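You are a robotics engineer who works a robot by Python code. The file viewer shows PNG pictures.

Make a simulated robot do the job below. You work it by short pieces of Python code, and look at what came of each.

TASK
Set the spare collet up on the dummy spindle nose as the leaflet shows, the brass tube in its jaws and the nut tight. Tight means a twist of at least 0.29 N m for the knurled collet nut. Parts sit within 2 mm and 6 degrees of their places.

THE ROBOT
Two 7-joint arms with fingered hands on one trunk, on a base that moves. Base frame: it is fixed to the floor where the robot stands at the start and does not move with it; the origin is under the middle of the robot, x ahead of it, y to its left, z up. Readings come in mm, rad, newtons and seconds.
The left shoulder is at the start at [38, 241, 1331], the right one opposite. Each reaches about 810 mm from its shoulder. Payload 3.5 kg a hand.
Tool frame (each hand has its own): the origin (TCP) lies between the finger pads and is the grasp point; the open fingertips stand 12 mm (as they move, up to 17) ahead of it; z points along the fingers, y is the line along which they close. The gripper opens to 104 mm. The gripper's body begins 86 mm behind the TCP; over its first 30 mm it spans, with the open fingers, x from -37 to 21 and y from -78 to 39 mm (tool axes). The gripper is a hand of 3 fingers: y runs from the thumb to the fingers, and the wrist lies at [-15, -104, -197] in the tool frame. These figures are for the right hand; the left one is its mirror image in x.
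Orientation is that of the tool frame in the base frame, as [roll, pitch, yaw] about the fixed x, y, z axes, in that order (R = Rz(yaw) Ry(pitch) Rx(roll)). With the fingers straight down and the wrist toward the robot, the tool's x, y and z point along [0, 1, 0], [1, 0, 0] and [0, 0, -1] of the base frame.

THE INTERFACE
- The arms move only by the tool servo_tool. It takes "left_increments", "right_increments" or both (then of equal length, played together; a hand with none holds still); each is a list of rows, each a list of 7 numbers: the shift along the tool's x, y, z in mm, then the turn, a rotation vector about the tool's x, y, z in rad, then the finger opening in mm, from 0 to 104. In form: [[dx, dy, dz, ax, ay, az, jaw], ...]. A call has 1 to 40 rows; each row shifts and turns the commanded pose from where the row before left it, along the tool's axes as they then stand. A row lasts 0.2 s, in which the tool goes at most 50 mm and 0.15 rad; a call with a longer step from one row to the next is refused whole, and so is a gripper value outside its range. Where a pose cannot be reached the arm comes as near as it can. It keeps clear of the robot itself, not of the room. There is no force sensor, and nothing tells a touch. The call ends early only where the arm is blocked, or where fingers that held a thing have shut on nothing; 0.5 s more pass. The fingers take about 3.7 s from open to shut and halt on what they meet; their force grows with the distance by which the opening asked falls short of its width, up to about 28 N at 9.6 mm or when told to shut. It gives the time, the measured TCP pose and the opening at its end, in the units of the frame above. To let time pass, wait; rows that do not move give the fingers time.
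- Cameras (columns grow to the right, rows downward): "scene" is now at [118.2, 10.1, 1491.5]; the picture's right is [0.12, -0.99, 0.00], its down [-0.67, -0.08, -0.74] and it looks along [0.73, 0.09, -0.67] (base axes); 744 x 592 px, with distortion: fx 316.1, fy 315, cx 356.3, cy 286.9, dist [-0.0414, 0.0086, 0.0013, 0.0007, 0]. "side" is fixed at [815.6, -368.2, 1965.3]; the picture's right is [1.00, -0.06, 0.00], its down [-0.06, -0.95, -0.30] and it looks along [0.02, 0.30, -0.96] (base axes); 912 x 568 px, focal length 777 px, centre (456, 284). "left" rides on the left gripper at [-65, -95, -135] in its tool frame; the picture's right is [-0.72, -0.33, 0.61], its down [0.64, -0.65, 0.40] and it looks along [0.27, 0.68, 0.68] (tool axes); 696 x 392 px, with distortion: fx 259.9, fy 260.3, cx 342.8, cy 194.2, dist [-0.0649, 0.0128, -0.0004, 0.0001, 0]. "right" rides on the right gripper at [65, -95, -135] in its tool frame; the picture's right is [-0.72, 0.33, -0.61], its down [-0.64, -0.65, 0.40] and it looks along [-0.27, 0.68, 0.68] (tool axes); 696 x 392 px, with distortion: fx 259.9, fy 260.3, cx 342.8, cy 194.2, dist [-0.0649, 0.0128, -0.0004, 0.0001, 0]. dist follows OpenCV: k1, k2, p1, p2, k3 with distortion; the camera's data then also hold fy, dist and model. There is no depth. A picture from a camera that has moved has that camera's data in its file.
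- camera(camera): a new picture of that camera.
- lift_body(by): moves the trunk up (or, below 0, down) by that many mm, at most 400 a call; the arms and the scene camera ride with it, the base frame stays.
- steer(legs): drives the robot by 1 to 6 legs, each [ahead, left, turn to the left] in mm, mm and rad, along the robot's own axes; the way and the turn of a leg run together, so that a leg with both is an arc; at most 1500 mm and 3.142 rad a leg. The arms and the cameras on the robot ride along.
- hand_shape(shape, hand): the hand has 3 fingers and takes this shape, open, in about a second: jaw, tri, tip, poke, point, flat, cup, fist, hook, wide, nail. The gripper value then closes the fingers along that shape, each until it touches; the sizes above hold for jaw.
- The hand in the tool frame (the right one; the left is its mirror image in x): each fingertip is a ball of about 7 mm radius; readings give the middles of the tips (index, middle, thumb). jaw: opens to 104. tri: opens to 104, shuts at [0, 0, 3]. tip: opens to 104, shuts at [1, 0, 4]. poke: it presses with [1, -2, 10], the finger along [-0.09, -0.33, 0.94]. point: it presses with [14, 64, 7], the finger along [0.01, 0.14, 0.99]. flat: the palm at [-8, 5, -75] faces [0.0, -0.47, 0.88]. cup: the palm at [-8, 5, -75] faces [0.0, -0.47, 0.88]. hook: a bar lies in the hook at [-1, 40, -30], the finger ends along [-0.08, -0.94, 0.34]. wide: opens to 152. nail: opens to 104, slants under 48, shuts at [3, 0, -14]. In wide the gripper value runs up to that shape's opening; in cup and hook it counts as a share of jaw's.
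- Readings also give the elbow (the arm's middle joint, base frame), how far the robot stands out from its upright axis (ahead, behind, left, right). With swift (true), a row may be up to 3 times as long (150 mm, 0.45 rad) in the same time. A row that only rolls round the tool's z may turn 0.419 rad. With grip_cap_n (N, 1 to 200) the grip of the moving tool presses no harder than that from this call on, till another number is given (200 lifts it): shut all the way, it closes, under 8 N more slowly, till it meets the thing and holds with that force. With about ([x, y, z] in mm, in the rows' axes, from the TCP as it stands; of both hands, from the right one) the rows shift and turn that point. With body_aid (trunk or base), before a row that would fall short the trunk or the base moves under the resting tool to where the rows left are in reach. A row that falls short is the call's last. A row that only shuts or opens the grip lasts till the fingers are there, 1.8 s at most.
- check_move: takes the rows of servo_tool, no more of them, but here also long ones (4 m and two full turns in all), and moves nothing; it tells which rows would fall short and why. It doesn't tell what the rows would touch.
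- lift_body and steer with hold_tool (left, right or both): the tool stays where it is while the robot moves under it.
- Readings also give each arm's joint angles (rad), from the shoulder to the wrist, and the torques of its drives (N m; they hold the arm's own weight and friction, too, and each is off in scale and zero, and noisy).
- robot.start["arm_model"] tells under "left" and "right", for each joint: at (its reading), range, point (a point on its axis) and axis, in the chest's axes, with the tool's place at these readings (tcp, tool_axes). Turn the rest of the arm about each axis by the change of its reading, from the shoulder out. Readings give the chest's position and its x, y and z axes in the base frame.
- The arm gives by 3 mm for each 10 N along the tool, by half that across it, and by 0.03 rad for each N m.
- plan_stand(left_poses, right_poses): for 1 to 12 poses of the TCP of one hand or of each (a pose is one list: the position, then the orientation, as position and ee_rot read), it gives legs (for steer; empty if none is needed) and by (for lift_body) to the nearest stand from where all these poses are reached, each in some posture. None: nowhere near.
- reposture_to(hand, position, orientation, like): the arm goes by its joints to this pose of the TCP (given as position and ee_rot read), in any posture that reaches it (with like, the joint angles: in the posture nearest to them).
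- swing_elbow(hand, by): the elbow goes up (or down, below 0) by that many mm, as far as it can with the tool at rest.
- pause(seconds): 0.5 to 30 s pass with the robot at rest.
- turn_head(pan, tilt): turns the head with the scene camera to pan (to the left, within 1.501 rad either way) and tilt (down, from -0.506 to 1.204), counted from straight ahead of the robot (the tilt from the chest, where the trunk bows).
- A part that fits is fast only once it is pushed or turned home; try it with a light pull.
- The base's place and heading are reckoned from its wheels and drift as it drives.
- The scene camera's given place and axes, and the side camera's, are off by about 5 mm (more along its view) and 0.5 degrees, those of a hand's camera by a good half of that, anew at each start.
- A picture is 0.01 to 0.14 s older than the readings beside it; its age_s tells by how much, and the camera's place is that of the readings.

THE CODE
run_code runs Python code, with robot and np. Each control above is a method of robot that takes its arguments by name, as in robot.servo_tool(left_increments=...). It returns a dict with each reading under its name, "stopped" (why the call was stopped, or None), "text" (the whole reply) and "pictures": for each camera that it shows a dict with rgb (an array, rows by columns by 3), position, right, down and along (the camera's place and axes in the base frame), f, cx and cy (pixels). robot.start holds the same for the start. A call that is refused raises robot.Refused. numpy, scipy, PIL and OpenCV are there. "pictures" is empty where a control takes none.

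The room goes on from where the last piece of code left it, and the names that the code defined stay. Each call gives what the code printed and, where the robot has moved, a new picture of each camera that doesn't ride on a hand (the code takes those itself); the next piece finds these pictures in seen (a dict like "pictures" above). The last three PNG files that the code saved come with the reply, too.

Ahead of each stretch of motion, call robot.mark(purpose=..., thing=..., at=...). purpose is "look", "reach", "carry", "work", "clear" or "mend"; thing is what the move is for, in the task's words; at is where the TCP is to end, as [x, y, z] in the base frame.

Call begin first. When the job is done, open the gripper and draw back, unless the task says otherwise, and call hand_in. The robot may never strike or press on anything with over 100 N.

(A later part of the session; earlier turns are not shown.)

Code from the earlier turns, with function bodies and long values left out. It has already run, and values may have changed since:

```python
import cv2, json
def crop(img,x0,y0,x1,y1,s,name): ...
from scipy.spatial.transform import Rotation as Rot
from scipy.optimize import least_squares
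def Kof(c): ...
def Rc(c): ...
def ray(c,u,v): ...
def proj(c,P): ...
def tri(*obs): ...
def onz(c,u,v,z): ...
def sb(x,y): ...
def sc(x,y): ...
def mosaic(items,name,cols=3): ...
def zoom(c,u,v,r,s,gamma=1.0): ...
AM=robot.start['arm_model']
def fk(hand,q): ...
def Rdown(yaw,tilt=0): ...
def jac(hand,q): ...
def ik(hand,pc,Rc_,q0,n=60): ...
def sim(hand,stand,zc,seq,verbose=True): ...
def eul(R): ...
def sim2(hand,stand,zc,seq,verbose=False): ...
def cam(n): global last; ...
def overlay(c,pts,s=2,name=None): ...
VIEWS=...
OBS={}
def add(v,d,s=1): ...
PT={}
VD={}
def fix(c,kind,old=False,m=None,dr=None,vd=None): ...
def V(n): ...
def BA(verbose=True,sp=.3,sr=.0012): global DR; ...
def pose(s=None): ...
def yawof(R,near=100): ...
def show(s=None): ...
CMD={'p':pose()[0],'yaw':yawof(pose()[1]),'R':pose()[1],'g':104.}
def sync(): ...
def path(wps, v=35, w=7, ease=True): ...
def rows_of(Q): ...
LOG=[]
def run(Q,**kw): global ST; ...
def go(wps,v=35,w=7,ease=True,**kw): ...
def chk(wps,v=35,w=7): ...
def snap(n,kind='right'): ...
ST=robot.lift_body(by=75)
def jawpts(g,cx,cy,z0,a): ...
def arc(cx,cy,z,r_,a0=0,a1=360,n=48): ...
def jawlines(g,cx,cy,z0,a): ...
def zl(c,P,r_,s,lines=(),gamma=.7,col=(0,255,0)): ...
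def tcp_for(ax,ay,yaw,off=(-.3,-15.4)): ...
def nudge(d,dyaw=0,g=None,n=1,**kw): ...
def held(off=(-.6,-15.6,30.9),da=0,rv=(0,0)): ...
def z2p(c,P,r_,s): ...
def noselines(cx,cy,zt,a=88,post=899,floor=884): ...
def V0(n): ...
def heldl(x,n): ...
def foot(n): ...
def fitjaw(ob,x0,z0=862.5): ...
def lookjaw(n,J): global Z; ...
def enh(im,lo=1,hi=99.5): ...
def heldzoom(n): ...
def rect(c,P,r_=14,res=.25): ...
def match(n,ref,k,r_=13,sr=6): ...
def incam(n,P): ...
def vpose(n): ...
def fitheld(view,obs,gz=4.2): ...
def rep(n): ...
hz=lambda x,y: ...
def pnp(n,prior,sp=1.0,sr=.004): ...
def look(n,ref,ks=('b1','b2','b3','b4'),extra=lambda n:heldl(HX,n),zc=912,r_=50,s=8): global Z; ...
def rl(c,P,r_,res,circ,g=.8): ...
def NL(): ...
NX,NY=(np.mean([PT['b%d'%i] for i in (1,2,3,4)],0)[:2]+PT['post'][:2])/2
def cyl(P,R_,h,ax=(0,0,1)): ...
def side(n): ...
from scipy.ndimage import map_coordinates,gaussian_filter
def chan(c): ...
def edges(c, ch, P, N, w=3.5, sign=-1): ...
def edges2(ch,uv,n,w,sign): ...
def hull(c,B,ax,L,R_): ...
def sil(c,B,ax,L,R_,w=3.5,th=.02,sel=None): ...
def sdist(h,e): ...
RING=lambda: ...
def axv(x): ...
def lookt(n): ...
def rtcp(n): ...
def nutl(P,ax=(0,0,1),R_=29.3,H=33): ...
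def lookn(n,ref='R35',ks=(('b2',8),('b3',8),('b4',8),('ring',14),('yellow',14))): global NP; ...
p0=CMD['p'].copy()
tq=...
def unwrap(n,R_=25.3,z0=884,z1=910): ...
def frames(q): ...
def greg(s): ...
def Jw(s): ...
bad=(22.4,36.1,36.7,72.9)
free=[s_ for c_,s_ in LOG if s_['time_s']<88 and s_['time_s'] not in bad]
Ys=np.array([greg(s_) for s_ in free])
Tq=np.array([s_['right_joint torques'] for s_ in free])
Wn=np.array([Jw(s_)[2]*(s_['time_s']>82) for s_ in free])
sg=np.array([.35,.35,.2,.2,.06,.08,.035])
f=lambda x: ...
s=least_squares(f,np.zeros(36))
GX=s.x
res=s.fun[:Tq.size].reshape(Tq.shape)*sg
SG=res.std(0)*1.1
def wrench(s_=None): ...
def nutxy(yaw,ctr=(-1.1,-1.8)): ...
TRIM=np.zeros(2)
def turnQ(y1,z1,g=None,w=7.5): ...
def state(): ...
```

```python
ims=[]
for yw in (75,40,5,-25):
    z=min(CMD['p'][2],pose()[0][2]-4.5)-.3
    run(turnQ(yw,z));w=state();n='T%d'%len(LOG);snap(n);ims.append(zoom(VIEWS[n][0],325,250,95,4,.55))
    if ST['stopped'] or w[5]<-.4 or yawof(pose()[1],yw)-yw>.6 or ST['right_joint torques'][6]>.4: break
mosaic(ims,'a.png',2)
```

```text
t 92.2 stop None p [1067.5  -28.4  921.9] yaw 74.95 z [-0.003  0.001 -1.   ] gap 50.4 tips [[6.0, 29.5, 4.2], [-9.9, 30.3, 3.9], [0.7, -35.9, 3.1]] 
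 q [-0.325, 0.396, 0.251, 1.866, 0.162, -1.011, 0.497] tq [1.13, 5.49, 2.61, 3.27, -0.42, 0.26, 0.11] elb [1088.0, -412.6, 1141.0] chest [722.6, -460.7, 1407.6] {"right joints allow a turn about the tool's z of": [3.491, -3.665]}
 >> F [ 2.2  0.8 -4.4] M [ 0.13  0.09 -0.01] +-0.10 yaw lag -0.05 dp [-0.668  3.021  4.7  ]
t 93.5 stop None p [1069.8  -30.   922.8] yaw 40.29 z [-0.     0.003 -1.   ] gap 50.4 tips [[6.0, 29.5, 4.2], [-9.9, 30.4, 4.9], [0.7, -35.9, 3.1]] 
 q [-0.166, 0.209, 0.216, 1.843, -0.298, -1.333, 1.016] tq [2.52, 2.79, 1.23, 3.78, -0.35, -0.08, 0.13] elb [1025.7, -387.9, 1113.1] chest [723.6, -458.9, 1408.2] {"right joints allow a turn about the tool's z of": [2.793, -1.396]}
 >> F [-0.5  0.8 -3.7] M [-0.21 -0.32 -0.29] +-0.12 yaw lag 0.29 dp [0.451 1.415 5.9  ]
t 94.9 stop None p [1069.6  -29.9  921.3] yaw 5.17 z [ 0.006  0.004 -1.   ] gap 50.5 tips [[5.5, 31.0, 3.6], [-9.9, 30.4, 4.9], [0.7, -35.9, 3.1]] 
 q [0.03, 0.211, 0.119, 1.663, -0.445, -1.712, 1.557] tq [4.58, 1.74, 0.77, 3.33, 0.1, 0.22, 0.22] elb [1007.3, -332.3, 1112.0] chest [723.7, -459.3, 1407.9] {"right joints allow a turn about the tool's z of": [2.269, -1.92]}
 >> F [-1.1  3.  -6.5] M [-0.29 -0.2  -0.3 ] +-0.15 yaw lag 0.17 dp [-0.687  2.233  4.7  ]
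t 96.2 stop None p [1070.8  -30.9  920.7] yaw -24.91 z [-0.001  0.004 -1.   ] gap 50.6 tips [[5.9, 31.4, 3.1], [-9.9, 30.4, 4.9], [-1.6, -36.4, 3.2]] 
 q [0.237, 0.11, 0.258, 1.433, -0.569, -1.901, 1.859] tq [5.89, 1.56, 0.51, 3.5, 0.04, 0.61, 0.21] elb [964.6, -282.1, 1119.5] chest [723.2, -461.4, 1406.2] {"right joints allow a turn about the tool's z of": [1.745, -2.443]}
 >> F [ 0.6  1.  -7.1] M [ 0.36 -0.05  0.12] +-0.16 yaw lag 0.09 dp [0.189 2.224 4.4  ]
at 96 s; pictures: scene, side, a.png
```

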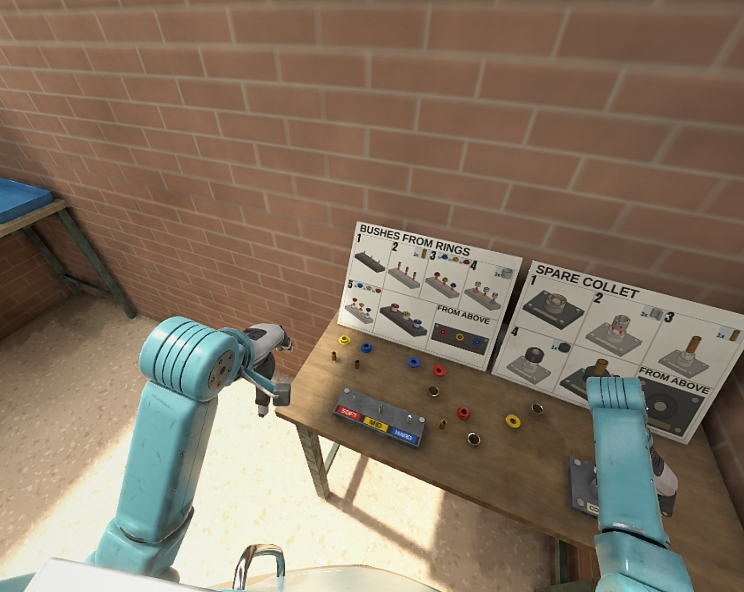

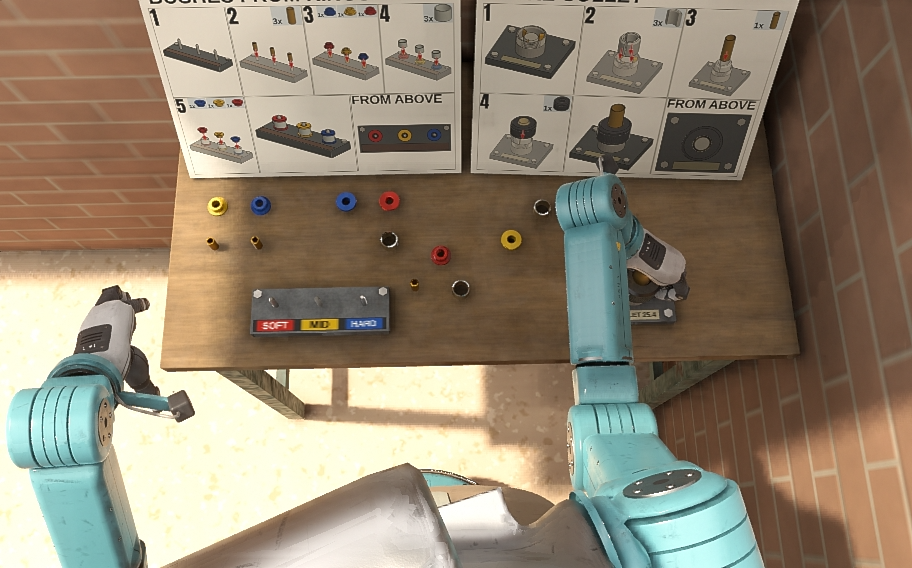

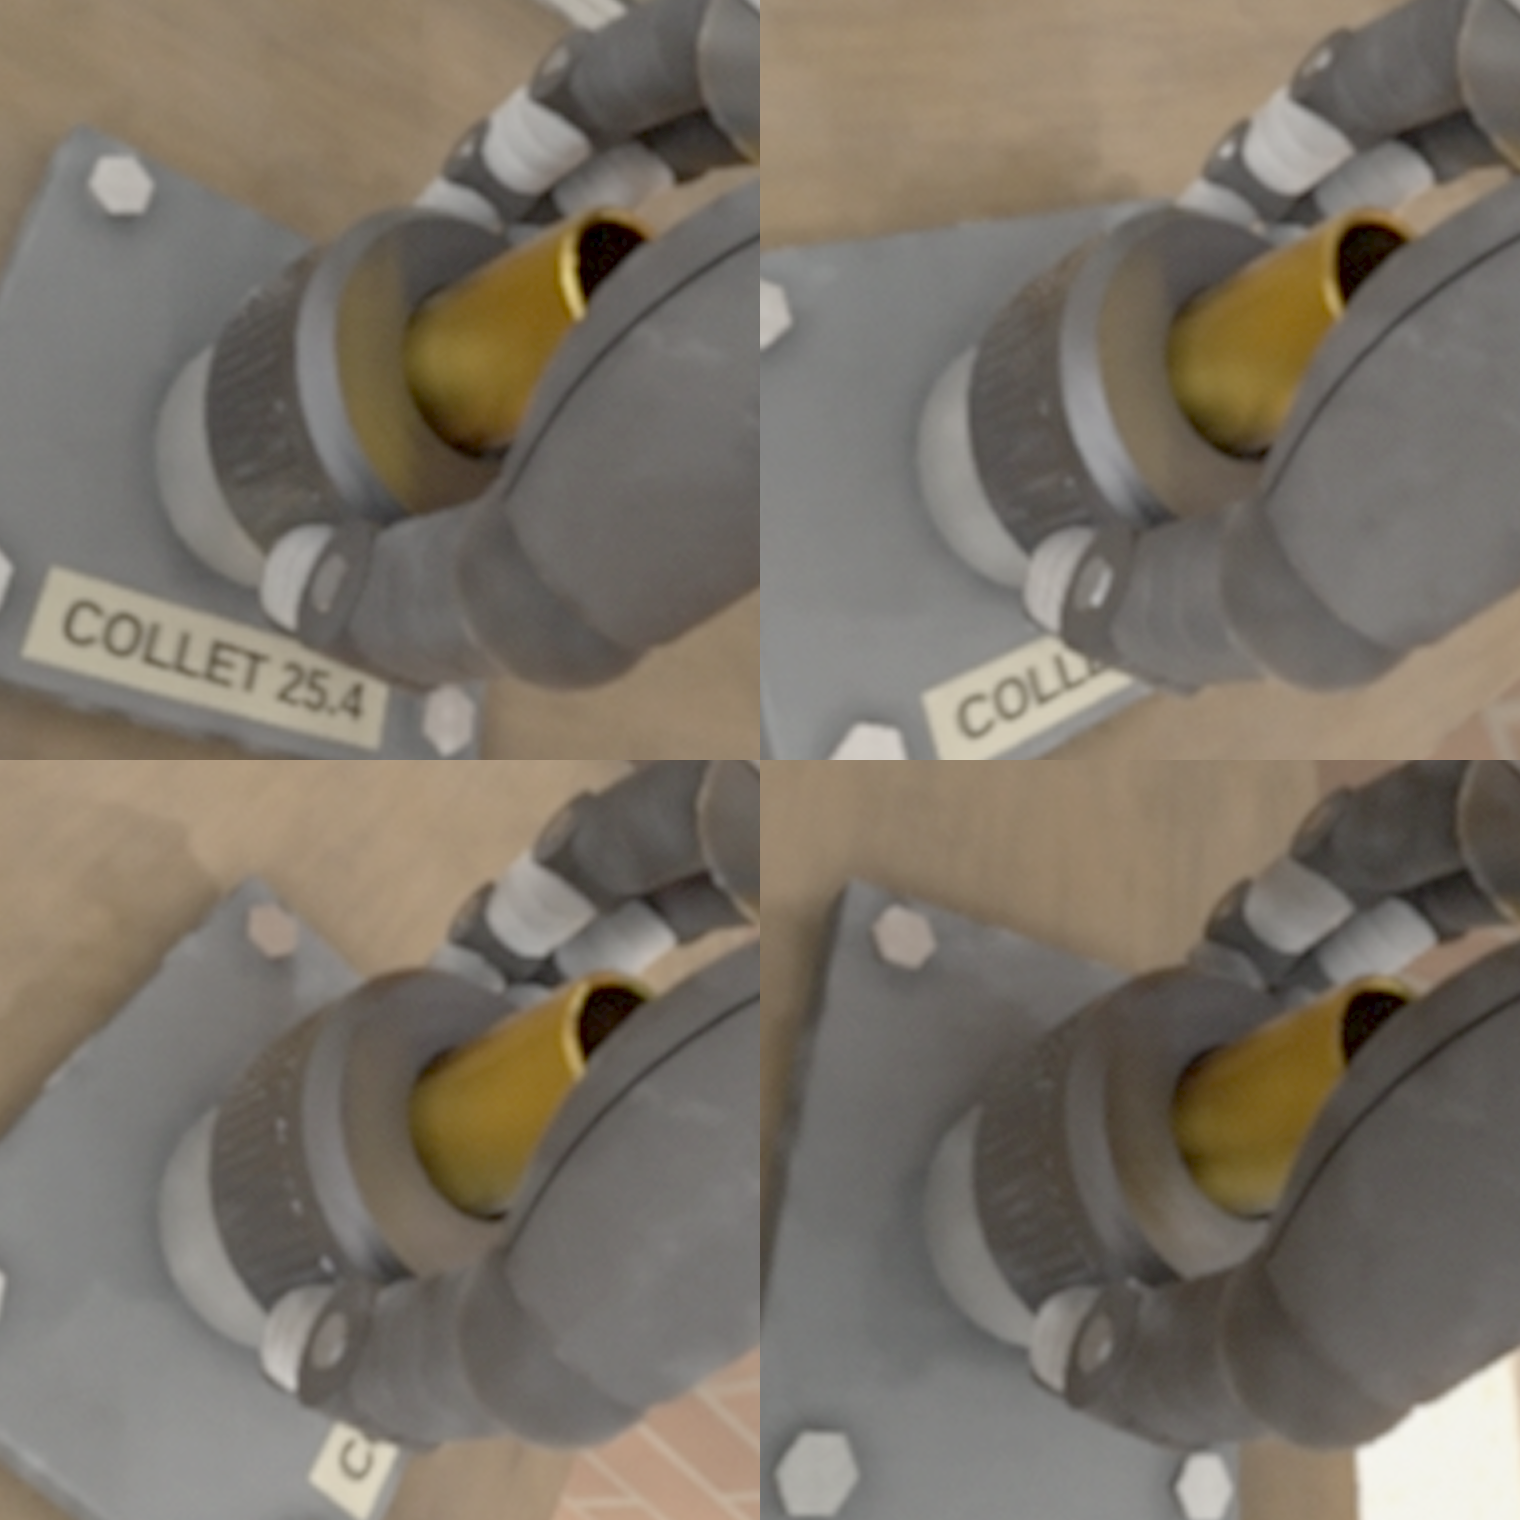

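```python
def regrip(y1,dz=2.0,cap=16):
    p0=CMD['p']+[0,0,dz];y0=CMD['yaw'];pm=np.array([*(nutxy(y0)+nutxy(y1))/2+TRIM,p0[2]])
    Q=[[*p0,y0,0],[*p0,y0,73],[*pm,y0+5,73]];n=int(np.ceil((y1-y0-10)/15))
    Q+=[[*pm,y0+5+(y1-y0-10)*i/n,73] for i in range(1,n+1)];pe=np.array([*(nutxy(y1)+TRIM),p0[2]]);Q+=[[*pe,y1,69]]
    t_=robot.check_move(right_increments=rows_of(np.array(Q)))['text'];assert 'every row' in t_,t_
    run(np.array(Q));assert not ST['stopped'];n='G%d'%len(LOG);snap(n)
    assert np.linalg.norm(pose()[0]-CMD['p'])<5
    run(np.array([[*pe,y1,0]]),grip_cap_n=cap);state();return n
robot.mark(purpose='reach',thing='knurled collet nut',at=[NX,NY,920])
TRIM=np.array([0,.3])
g1=regrip(195)
snap('R40');cs=side('S8')
mosaic([zoom(VIEWS[n][0],325,250,95,4,.55) for n in (g1,'R40')]+[zl(V(n),[NX,NY,915],30,12,nutl(np.array([NX,NY,935.3])),.55) for n in ('SR38','S8')],'a.png',2)
```

```text
t 101.7 stop None p [1067.1  -32.2  920.8] yaw 195.23 z [-0.005  0.001 -1.   ] gap 68.2 tips [[6.2, 41.1, 4.1], [-11.3, 42.3, 4.2], [0.0, -41.8, 2.9]] 
 q [0.333, 0.981, -0.578, 1.059, 1.808, -1.328, -1.958] tq [6.83, 9.75, 3.3, 1.75, 0.36, -0.34, 0.16] elb [1162.3, -240.6, 1241.5] chest [724.0, -460.7, 1406.7] {"right joints allow a turn about the tool's z of": [1.047, -1.571]}
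t 103.4 stop None p [1067.   -32.2  920.5] yaw 195.11 z [-0.003  0.001 -1.   ] gap 49.9 tips [[6.1, 30.3, 4.1], [-11.6, 30.0, 3.8], [0.4, -36.2, 3.0]] 
 q [0.333, 0.981, -0.579, 1.059, 1.806, -1.325, -1.955] tq [6.61, 10.59, 3.42, 1.7, 0.37, -0.34, 0.12] elb [1162.3, -240.6, 1241.5] chest [723.9, -460.7, 1406.7] {"right joints allow a turn about the tool's z of": [1.047, -1.571]}
 >> F [0.4 0.6 0.4] M [-0.1  -0.05  0.06] +-0.21 yaw lag 0.11 dp [0.544 2.818 2.2  ]
at 103 s; pictures: scene, side, a.png
```

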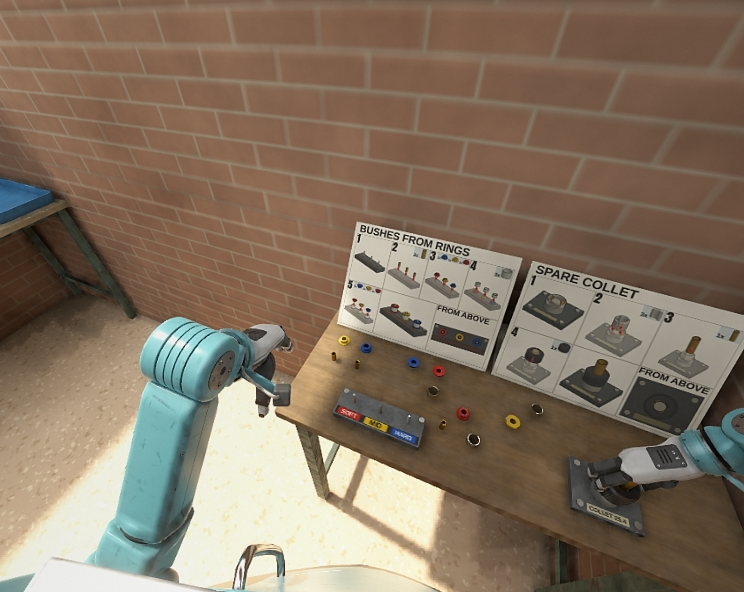

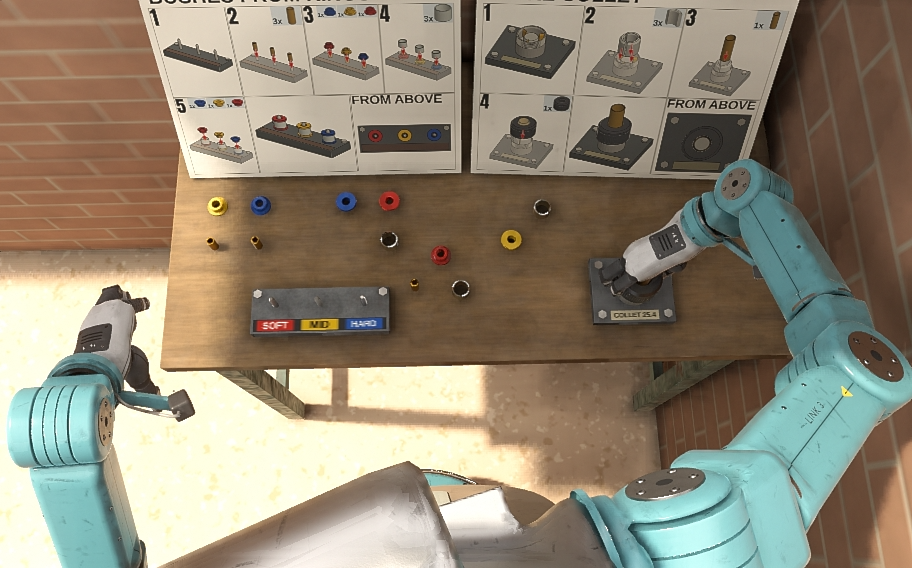

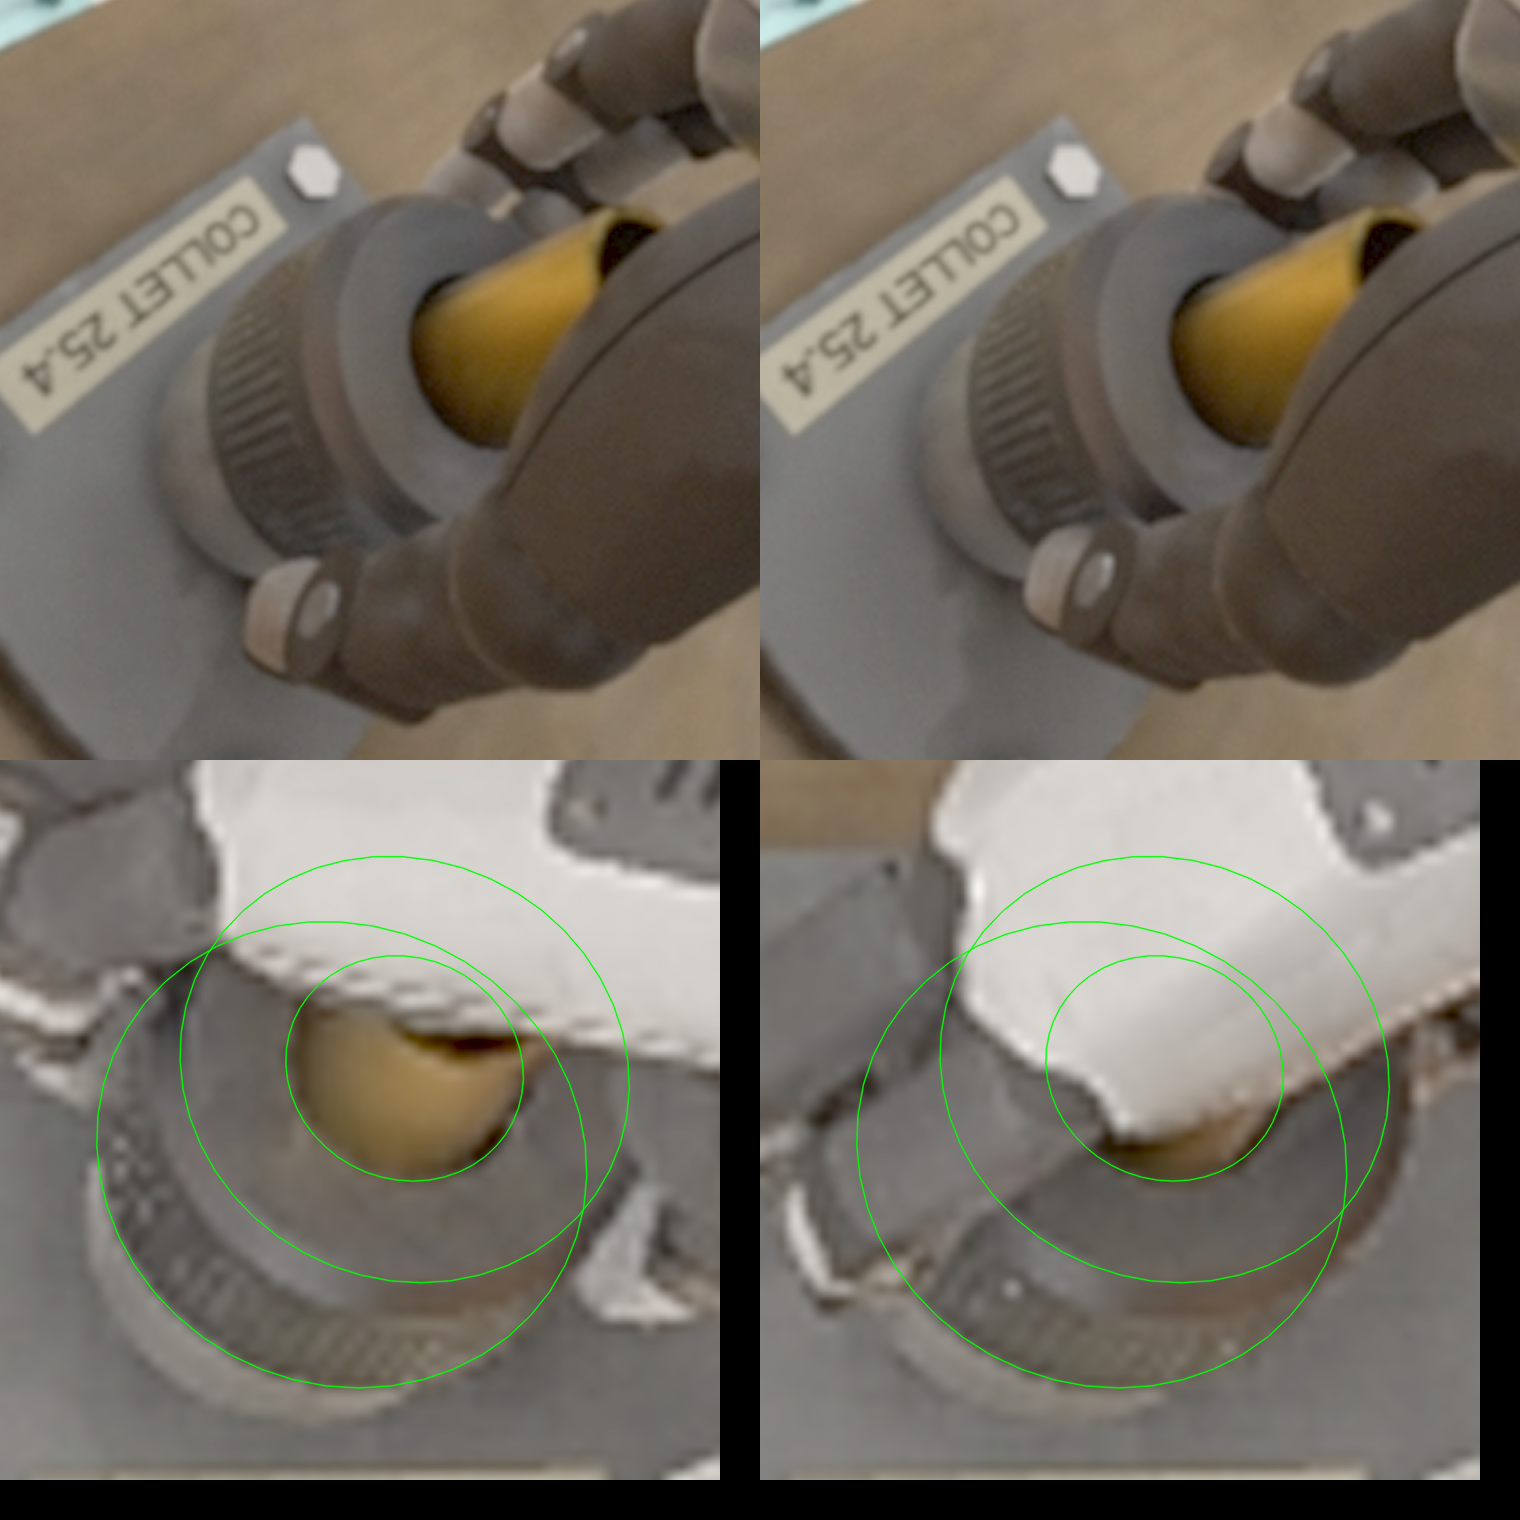

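```python
def stroke(yaws,cap=12,press=3.2):
    ims=[]
    for yw in yaws:
        z=min(CMD['p'][2],pose()[0][2]-press)-.4
        run(turnQ(yw,z,w=8),grip_cap_n=cap);w=state();n='T%d'%len(LOG);snap(n);ims.append(zoom(VIEWS[n][0],325,250,85,3,.55))
        if ST['stopped'] or w[5]<-.6 or yawof(pose()[1],yw)-yw>.7 or ST['right_joint torques'][6]>.38: break
    mosaic(ims,'a.png',3)
robot.mark(purpose='work',thing='knurled collet nut',at=[NX,NY,918])
stroke((150,105,60,17,-25))
```

```text
t 105.0 stop None p [1065.2  -31.7  918.8] yaw 149.79 z [ 0.001  0.004 -1.   ] gap 48.9 tips [[6.8, 30.0, 3.8], [-11.1, 28.5, 4.6], [-0.1, -36.6, 3.8]] 
 q [-0.087, 1.169, -0.445, 1.445, 1.923, -0.62, -1.257] tq [3.11, 10.01, 3.39, 2.27, 0.5, -0.1, 0.22] elb [1210.1, -295.9, 1273.1] chest [724.2, -460.7, 1406.2] {"right joints allow a turn about the tool's z of": [0.175, -2.269]}
 >> F [-1.3 -4.4  1.2] M [ 0.69 -0.12 -0.42] +-0.20 yaw lag -0.21 dp [0.009 1.308 1.9  ]
t 106.6 stop None p [1065.6  -29.4  918.4] yaw 105.16 z [ 0.     0.003 -1.   ] gap 49.3 tips [[5.2, 29.3, 3.8], [-11.1, 28.5, 4.6], [-0.9, -37.7, 2.9]] 
 q [-0.391, 1.052, -0.171, 1.749, 0.588, -0.506, 0.506] tq [1.28, 6.91, 2.41, 3.61, 0.41, 0.56, 0.3] elb [1210.1, -347.2, 1254.9] chest [724.2, -461.1, 1406.2] {"right joints allow a turn about the tool's z of": [3.84, -0.175]}
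 >> F [-2.3 -4.5 -1.1] M [ 0.57  0.06 -0.2 ] +-0.14 yaw lag 0.16 dp [-1.278  2.249  3.2  ]
t 108.1 stop None p [1070.4  -30.3  918.1] yaw 60.17 z [-0.003  0.006 -1.   ] gap 49.3 tips [[4.7, 30.2, 3.6], [-11.1, 28.5, 4.6], [-0.6, -36.4, 3.6]] 
 q [-0.305, 0.543, 0.052, 1.861, -0.009, -1.131, 1.026] tq [2.16, 4.03, 1.4, 4.25, 0.42, 0.43, 0.24] elb [1113.6, -390.7, 1153.2] chest [723.9, -461.1, 1406.6] {"right joints allow a turn about the tool's z of": [3.142, -1.047]}
 >> F [-3.1  0.9 -3.6] M [-0.16 -0.01 -0.13] +-0.12 yaw lag 0.17 dp [1.725 0.723 3.3  ]
t 109.6 stop None p [1071.4  -32.   917.4] yaw 17.03 z [ 0.002  0.003 -1.   ] gap 49.3 tips [[4.7, 30.2, 3.6], [-11.1, 28.5, 4.6], [-0.6, -36.4, 3.6]] 
 q [-0.051, 0.267, 0.089, 1.724, -0.375, -1.6, 1.449] tq [3.93, 3.58, 1.17, 4.34, 0.1, 0.87, 0.21] elb [1028.9, -351.9, 1116.2] chest [722.6, -461.7, 1406.8] {"right joints allow a turn about the tool's z of": [2.443, -1.745]}
 >> F [ 0.9  0.2 -4.4] M [0.68 0.47 0.46] +-0.15 yaw lag 0.03 dp [ 1.38  -0.483  3.   ]
t 111.3 stop None p [1070.8  -31.9  916. ] yaw -24.86 z [ 0.004  0.003 -1.   ] gap 49.5 tips [[4.7, 30.2, 3.6], [-11.1, 28.5, 4.6], [-1.6, -37.1, 3.2]] 
 q [0.234, 0.105, 0.262, 1.421, -0.574, -1.883, 1.869] tq [7.68, 1.33, -0.02, 3.63, 0.22, 1.33, 0.28] elb [963.1, -278.9, 1117.2] chest [722.5, -462.2, 1406.9] {"right joints allow a turn about the tool's z of": [1.571, -2.443]}
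 >> F [-0.4  7.5 -9.1] M [-0.34 -0.31 -0.21] +-0.16 yaw lag 0.14 dp [0.189 0.924 2.2  ]
at 111 s; pictures: scene, side, a.png
```

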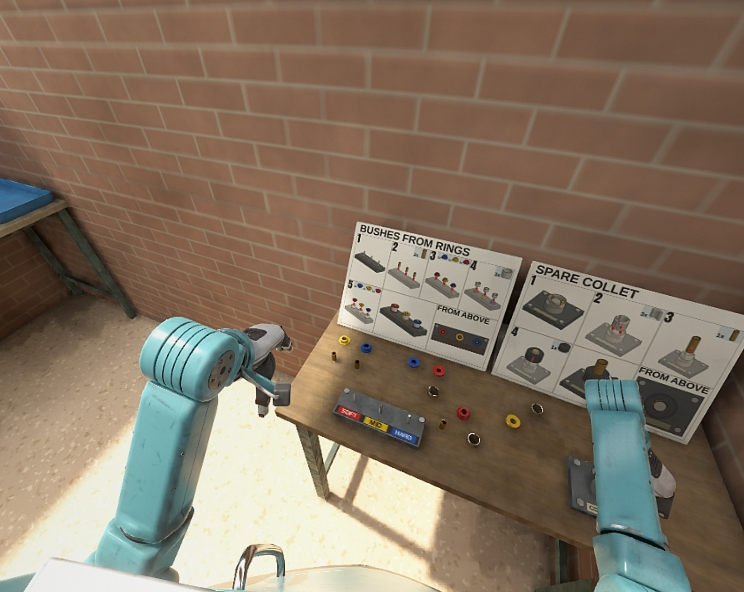

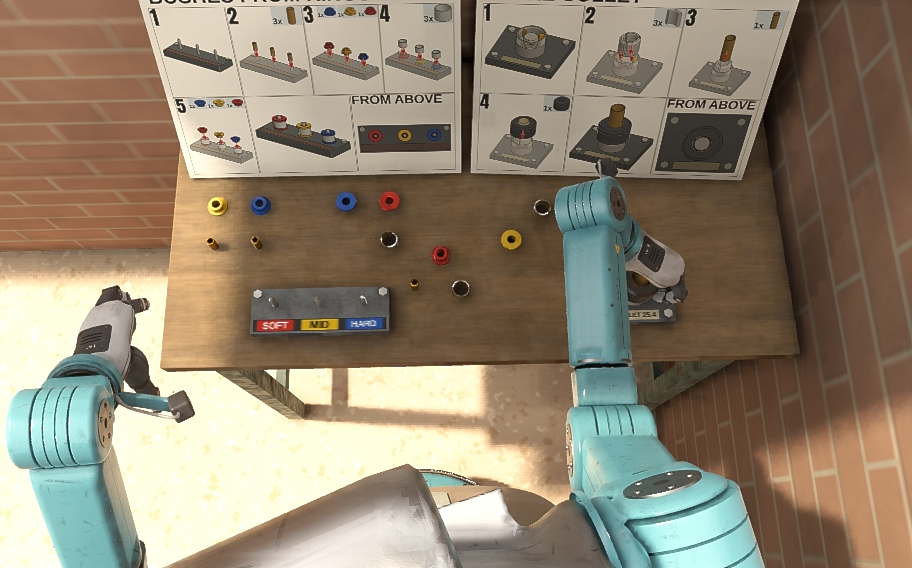

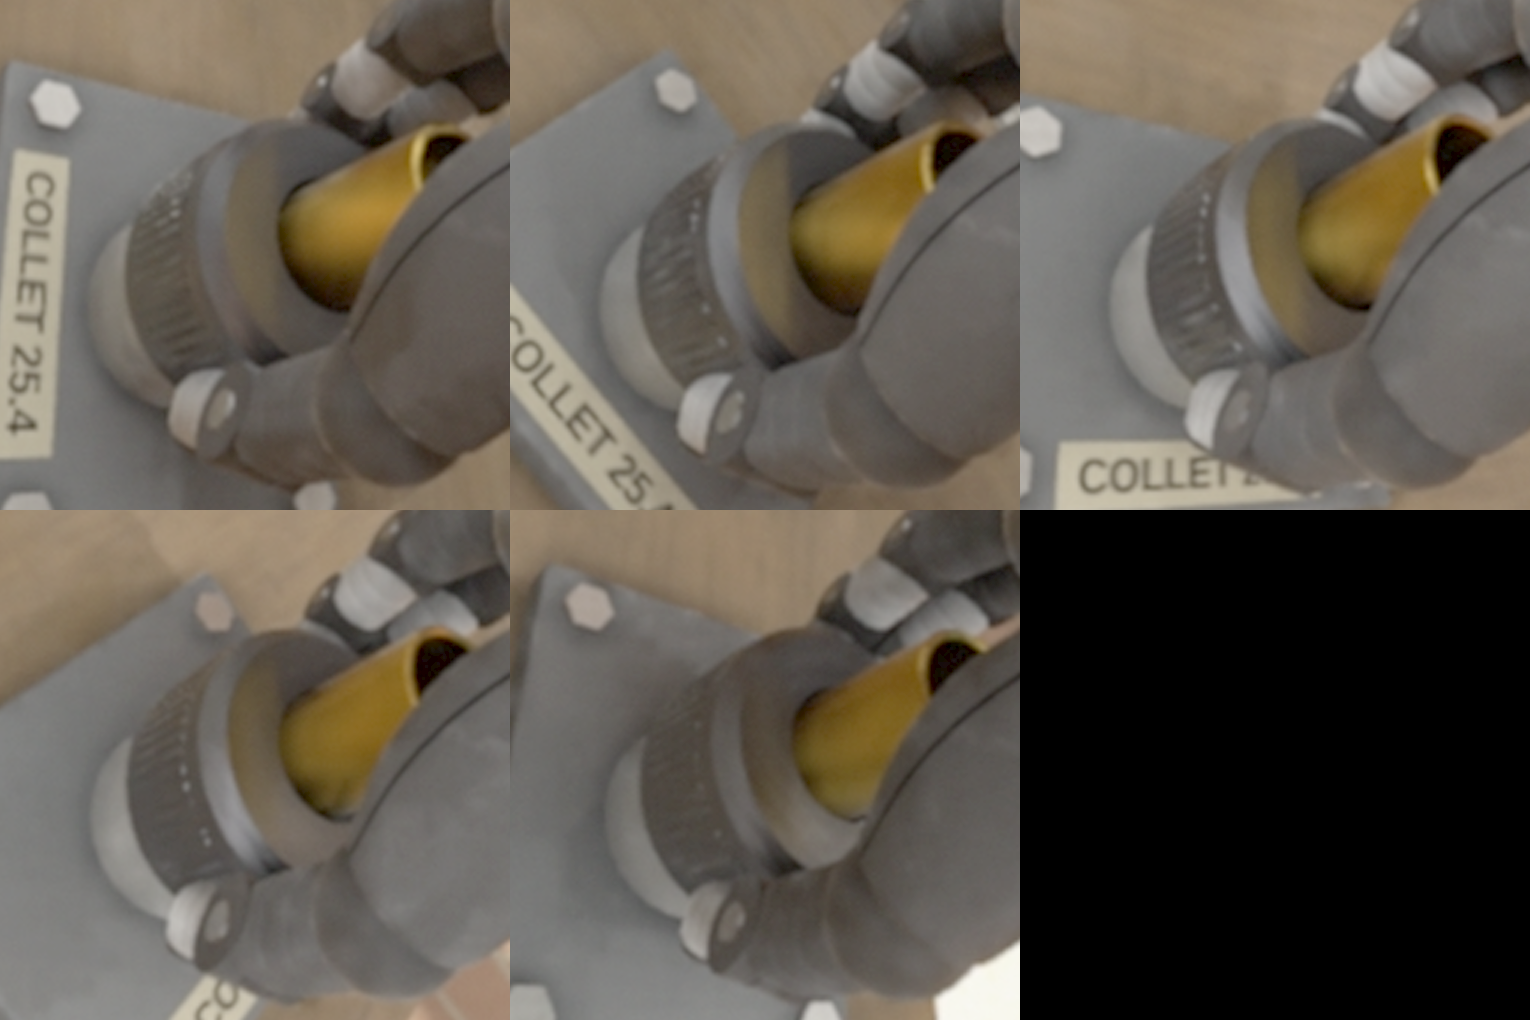

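```python
TN=[k for k in VIEWS if k[0] in 'TG' or k in ('R37','R38','R39','R40')];print(TN)
import io,contextlib
def reg(n):
    with contextlib.redirect_stdout(io.StringIO()):
        for k in list(OBS):
            if k[0]==n: OBS.pop(k)
        VD[n]=np.zeros(6);p_,R=vpose(n)
        for k,ref,r_ in (('b1','R21',8),('b2','R21',8),('b3','R21',8),('b4','R21',8),('yellow','R7',14),('ring2','R18',13)):
            u,v=proj(V(n),PT[k])[0]
            if u<272 or v<195 or v>335: match(n,ref,k,r_)
        pnp(n,np.zeros(6),1.0,.003)
    return [k for v,k in OBS if v==n]
def lum(c): return gaussian_filter(np.log(c['rgb'].astype(float).sum(2)+20),.5)
def nutz(n,z0=934):
    c=V(n);d=c['position']-[NX,NY,0];a0=np.degrees(np.arctan2(d[1],d[0]));out=[]
    for R_,zz,sgn,w_ in ((29.3,z0-33,1,3.5),(25,873.5,-1,3)):
        P=arc(NX,NY,zz,R_,a0-35,a0+10,25);N=P-[NX,NY,zz];e,nn,g=edges(c,lum(c),P,N/R_,w_,sgn)
        k=((proj(c,P+[0,0,1])-proj(c,P))*nn).sum(1);dz=((e-proj(c,P))*nn).sum(1)/k;out.append(zz+np.median(dz))
    return out
def knurl(n,zt):
    c=V(n);yw=np.radians(yawof(vpose(n)[1]));A,Zz=np.meshgrid(yw+np.radians(np.linspace(95,170,750)),np.linspace(zt,zt-35,105))
    uv=proj(c,np.stack([NX+29.3*np.cos(A.ravel()),NY+29.3*np.sin(A.ravel()),Zz.ravel()],1)).astype(np.float32)
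    im=cv2.remap(np.ascontiguousarray(c['rgb']),uv[:,0].reshape(A.shape),uv[:,1].reshape(A.shape),cv2.INTER_CUBIC).astype(float);m=im[45:90].mean()
    im=np.clip((im/m-1)*350+128,0,255).astype(np.uint8);cv2.putText(im,n,(5,20),0,.7,(0,255,0),2);return im
ims=[]
for n in TN:
    ks=reg(n);b,pl=nutz(n,941 if n=='R37' else 934);print(n,ks,'yaw %.0f'%yawof(vpose(n)[1]),'nut bottom %.1f nose foot %.1f diff %.1f'%(b,pl,b-pl),'tcp',rtcp(n)-[NX,NY,0]);ims.append(knurl(n,b+33))
mosaic(ims,'a.png',1)
```

```text
['R37', 'R38', 'R39', 'T49', 'T50', 'T51', 'T52', 'G53', 'R40', 'T55', 'T56', 'T57', 'T58', 'T59']
R37 ['b3', 'b4', 'yellow'] yaw 150 nut bottom 907.1 nose foot 873.3 diff 33.8 tcp [ -1.008   0.491 928.588]
R38 ['b3', 'b4', 'yellow'] yaw 150 nut bottom 902.8 nose foot 873.5 diff 29.3 tcp [ -2.629   0.217 922.458]
R39 ['b3', 'b4', 'yellow', 'ring2'] yaw 110 nut bottom 902.8 nose foot 873.2 diff 29.7 tcp [ -1.499   2.245 922.23 ]
T49 ['b1', 'b4', 'yellow', 'ring2'] yaw 75 nut bottom 902.7 nose foot 873.1 diff 29.6 tcp [ -0.496   2.281 922.908]
T50 ['b1', 'b4', 'ring2'] yaw 40 nut bottom 902.2 nose foot 872.7 diff 29.5 tcp [  0.767   2.662 921.998]
T51 ['b1', 'b4'] yaw 5 nut bottom 902.1 nose foot 872.9 diff 29.2 tcp [  2.152   1.713 921.449]
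T52 ['b1', 'b2', 'b4'] yaw -25 nut bottom 901.7 nose foot 873.0 diff 28.7 tcp [  2.313   0.828 920.873]
G53 ['b2', 'b3'] yaw 195 nut bottom 901.4 nose foot 875.2 diff 26.2 tcp [ -1.857  -0.195 919.004]
R40 ['b2', 'b3'] yaw 195 nut bottom 901.6 nose foot 875.1 diff 26.5 tcp [ -1.925  -0.106 918.791]
T55 ['b3', 'b4', 'yellow'] yaw 149 nut bottom 901.5 nose foot 873.5 diff 28.0 tcp [ -2.011   1.282 918.93 ]
T56 ['b3', 'b4', 'yellow', 'ring2'] yaw 105 nut bottom 901.6 nose foot 873.3 diff 28.4 tcp [ -1.43    3.307 917.958]
T57 ['b1', 'b4', 'yellow', 'ring2'] yaw 60 nut bottom 901.4 nose foot 872.9 diff 28.5 tcp [  1.435   2.5   917.881]
T58 ['b1', 'b4'] yaw 17 nut bottom 901.1 nose foot 873.0 diff 28.2 tcp [  2.867   0.944 917.236]
T59 ['b1', 'b2', 'b4'] yaw -25 nut bottom 901.0 nose foot 873.5 diff 27.5 tcp [  2.717  -0.758 916.5  ]
at 111 s; pictures: a.png
```

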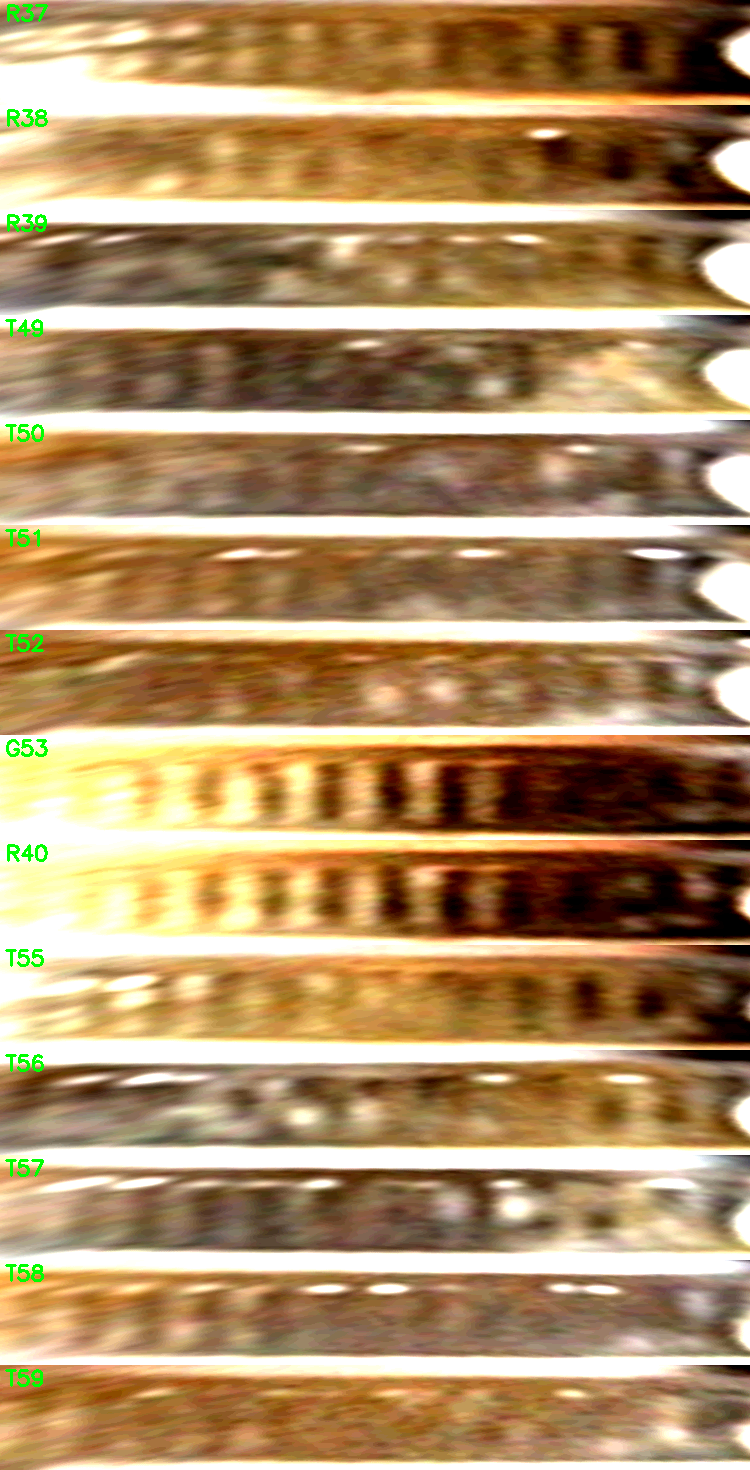

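```python
def regrip(y1,z1,dz=1.0,cap=14):
    p0=CMD['p']+[0,0,dz];y0=CMD['yaw'];pm=np.array([*(nutxy(y0)+nutxy(y1))/2+TRIM,z1])
    Q=([[*p0,y0,0]] if dz else [])+[[*p0,y0,73],[*pm,y0+5,73]];n=int(np.ceil((y1-y0-10)/14))
    Q+=[[*pm,y0+5+(y1-y0-10)*i/n,73] for i in range(1,n+1)];pe=np.array([*(nutxy(y1)+TRIM),z1]);Q+=[[*pe,y1,69]]
    t_=robot.check_move(right_increments=rows_of(np.array(Q)))['text'];assert 'every row' in t_,t_
    run(np.array(Q));assert not ST['stopped'];n='G%d'%len(LOG);snap(n)
    assert np.linalg.norm(pose()[0]-CMD['p'])<5
    run(np.array([[*pe,y1,0]]),grip_cap_n=cap);state();return n
def stroke(yaws,cap=14):
    ims=[]
    for yw in yaws:
        z=CMD['p'][2]-(CMD['yaw']-yw)/180
        run(turnQ(yw,z,w=8),grip_cap_n=cap);w=state();n='T%d'%len(LOG);snap(n);ims.append(zoom(VIEWS[n][0],325,250,85,3,.55));TN.append(n)
        if ST['stopped'] or w[5]<-.7 or yawof(pose()[1],yw)-yw>.7 or ST['right_joint torques'][6]>.38: break
    mosaic(ims,'a.png',3)
    for n in TN[-len(ims):]:
        reg(n);b,pl=nutz(n,933);print(n,'yaw %.0f'%yawof(vpose(n)[1]),'nut bottom %.1f nose foot %.1f diff %.1f'%(b,pl,b-pl),'tcp',rtcp(n)-[NX,NY,0])
TRIM=np.array([0,0.])
robot.mark(purpose='reach',thing='knurled collet nut',at=[NX,NY,921])
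regrip(195,919,dz=2)
robot.mark(purpose='work',thing='knurled collet nut',at=[NX,NY,920])
stroke((140,85,30,-25))
```

```text
t 116.6 stop None p [1066.6  -33.7  919.1] yaw 195.00 z [-0.004  0.    -1.   ] gap 68.3 tips [[5.6, 41.9, 3.3], [-10.5, 42.3, 5.0], [-0.1, -42.2, 2.8]] 
 q [0.323, 0.981, -0.565, 1.072, 1.801, -1.325, -1.946] tq [6.25, 10.28, 3.37, 2.08, 0.37, -0.34, 0.17] elb [1164.5, -241.0, 1239.7] chest [722.6, -460.2, 1406.8] {"right joints allow a turn about the tool's z of": [1.047, -1.571]}
t 118.2 stop None p [1067.1  -33.7  918.9] yaw 194.77 z [-0.    -0.002 -1.   ] gap 51.1 tips [[5.2, 30.0, 4.5], [-11.0, 30.4, 3.1], [0.0, -36.3, 2.4]] 
 q [0.321, 0.983, -0.565, 1.073, 1.801, -1.323, -1.943] tq [6.62, 9.9, 3.34, 2.0, 0.48, -0.37, 0.12] elb [1163.0, -243.7, 1241.9] chest [722.6, -460.3, 1406.8] {"right joints allow a turn about the tool's z of": [1.047, -1.571]}
 >> F [-0.6  1.2 -0.2] M [-0.27 -0.07  0.16] +-0.21 yaw lag -0.23 dp [ 0.644  1.618 -0.1  ]
t 120.6 stop None p [1066.6  -32.3  919.1] yaw 140.11 z [-0.002 -0.001 -1.   ] gap 50.1 tips [[5.2, 30.0, 4.5], [-11.0, 30.4, 3.1], [-1.1, -37.1, 2.8]] 
 q [-0.143, 1.21, -0.461, 1.524, 1.841, -0.459, -1.011] tq [3.66, 12.4, 4.22, 2.07, 0.37, 0.07, 0.14] elb [1214.5, -300.0, 1283.6] chest [722.7, -460.0, 1407.2] {"right joints allow a turn about the tool's z of": [0.0, -2.618]}
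 >> F [ 2.  -6.9  7.5] M [ 0.87  0.01 -0.34] +-0.18 yaw lag 0.11 dp [1.14  0.674 0.406]
t 122.5 stop None p [1069.1  -30.   919.4] yaw 84.92 z [-0.002 -0.    -1.   ] gap 50.1 tips [[5.2, 30.0, 4.5], [-11.0, 30.4, 3.1], [0.8, -36.6, 3.5]] 
 q [-0.407, 0.791, 0.002, 1.838, 0.286, -0.815, 0.764] tq [2.27, 9.35, 4.9, 4.45, -0.41, 0.37, 0.11] elb [1173.9, -383.2, 1201.8] chest [723.5, -461.0, 1407.2] {"right joints allow a turn about the tool's z of": [3.665, -0.524]}
 >> F [ 3.8 -4.5  7.3] M [0.23 0.48 0.23] +-0.12 yaw lag -0.08 dp [1.249 1.563 1.011]
t 124.3 stop None p [1070.6  -31.   918. ] yaw 29.81 z [-0.004  0.001 -1.   ] gap 50.1 tips [[5.2, 30.0, 4.5], [-11.0, 30.4, 3.1], [-0.5, -36.9, 2.9]] 
 q [-0.134, 0.333, 0.073, 1.796, -0.281, -1.482, 1.321] tq [4.91, 3.97, 1.89, 5.58, -0.45, 0.22, 0.17] elb [1050.7, -364.2, 1120.7] chest [723.6, -461.1, 1406.8] {"right joints allow a turn about the tool's z of": [2.618, -1.571]}
 >> F [-1.4  1.3  2.1] M [-0.35 -0.04 -0.21] +-0.14 yaw lag -0.19 dp [ 0.939  0.554 -0.083]
t 126.1 stop None p [1071.   -30.7  918.2] yaw -25.03 z [ 0.002  0.    -1.   ] gap 49.9 tips [[5.2, 30.0, 4.5], [-11.0, 30.4, 3.1], [-0.5, -36.9, 2.9]] 
 q [0.234, 0.11, 0.255, 1.426, -0.567, -1.895, 1.871] tq [9.24, 1.64, 0.0, 5.67, -0.33, -0.27, 0.18] elb [965.2, -283.1, 1118.7] chest [723.7, -461.2, 1407.6] {"right joints allow a turn about the tool's z of": [1.745, -2.443]}
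 >> F [-2.9  1.9  3.3] M [-0.28 -0.02 -0.26] +-0.16 yaw lag -0.03 dp [0.389 2.424 0.422]
T62 yaw 140 nut bottom 900.4 nose foot 873.3 diff 27.1 tcp [ -2.498   0.868 918.85 ]
T63 yaw 85 nut bottom 900.5 nose foot 873.3 diff 27.2 tcp [  0.261   2.73  919.112]
T64 yaw 30 nut bottom 899.7 nose foot 872.6 diff 27.1 tcp [  1.85    1.843 917.844]
T65 yaw -25 nut bottom 899.7 nose foot 873.5 diff 26.2 tcp [  2.623  -0.262 917.88 ]
at 126 s; pictures: scene, side, a.png
```

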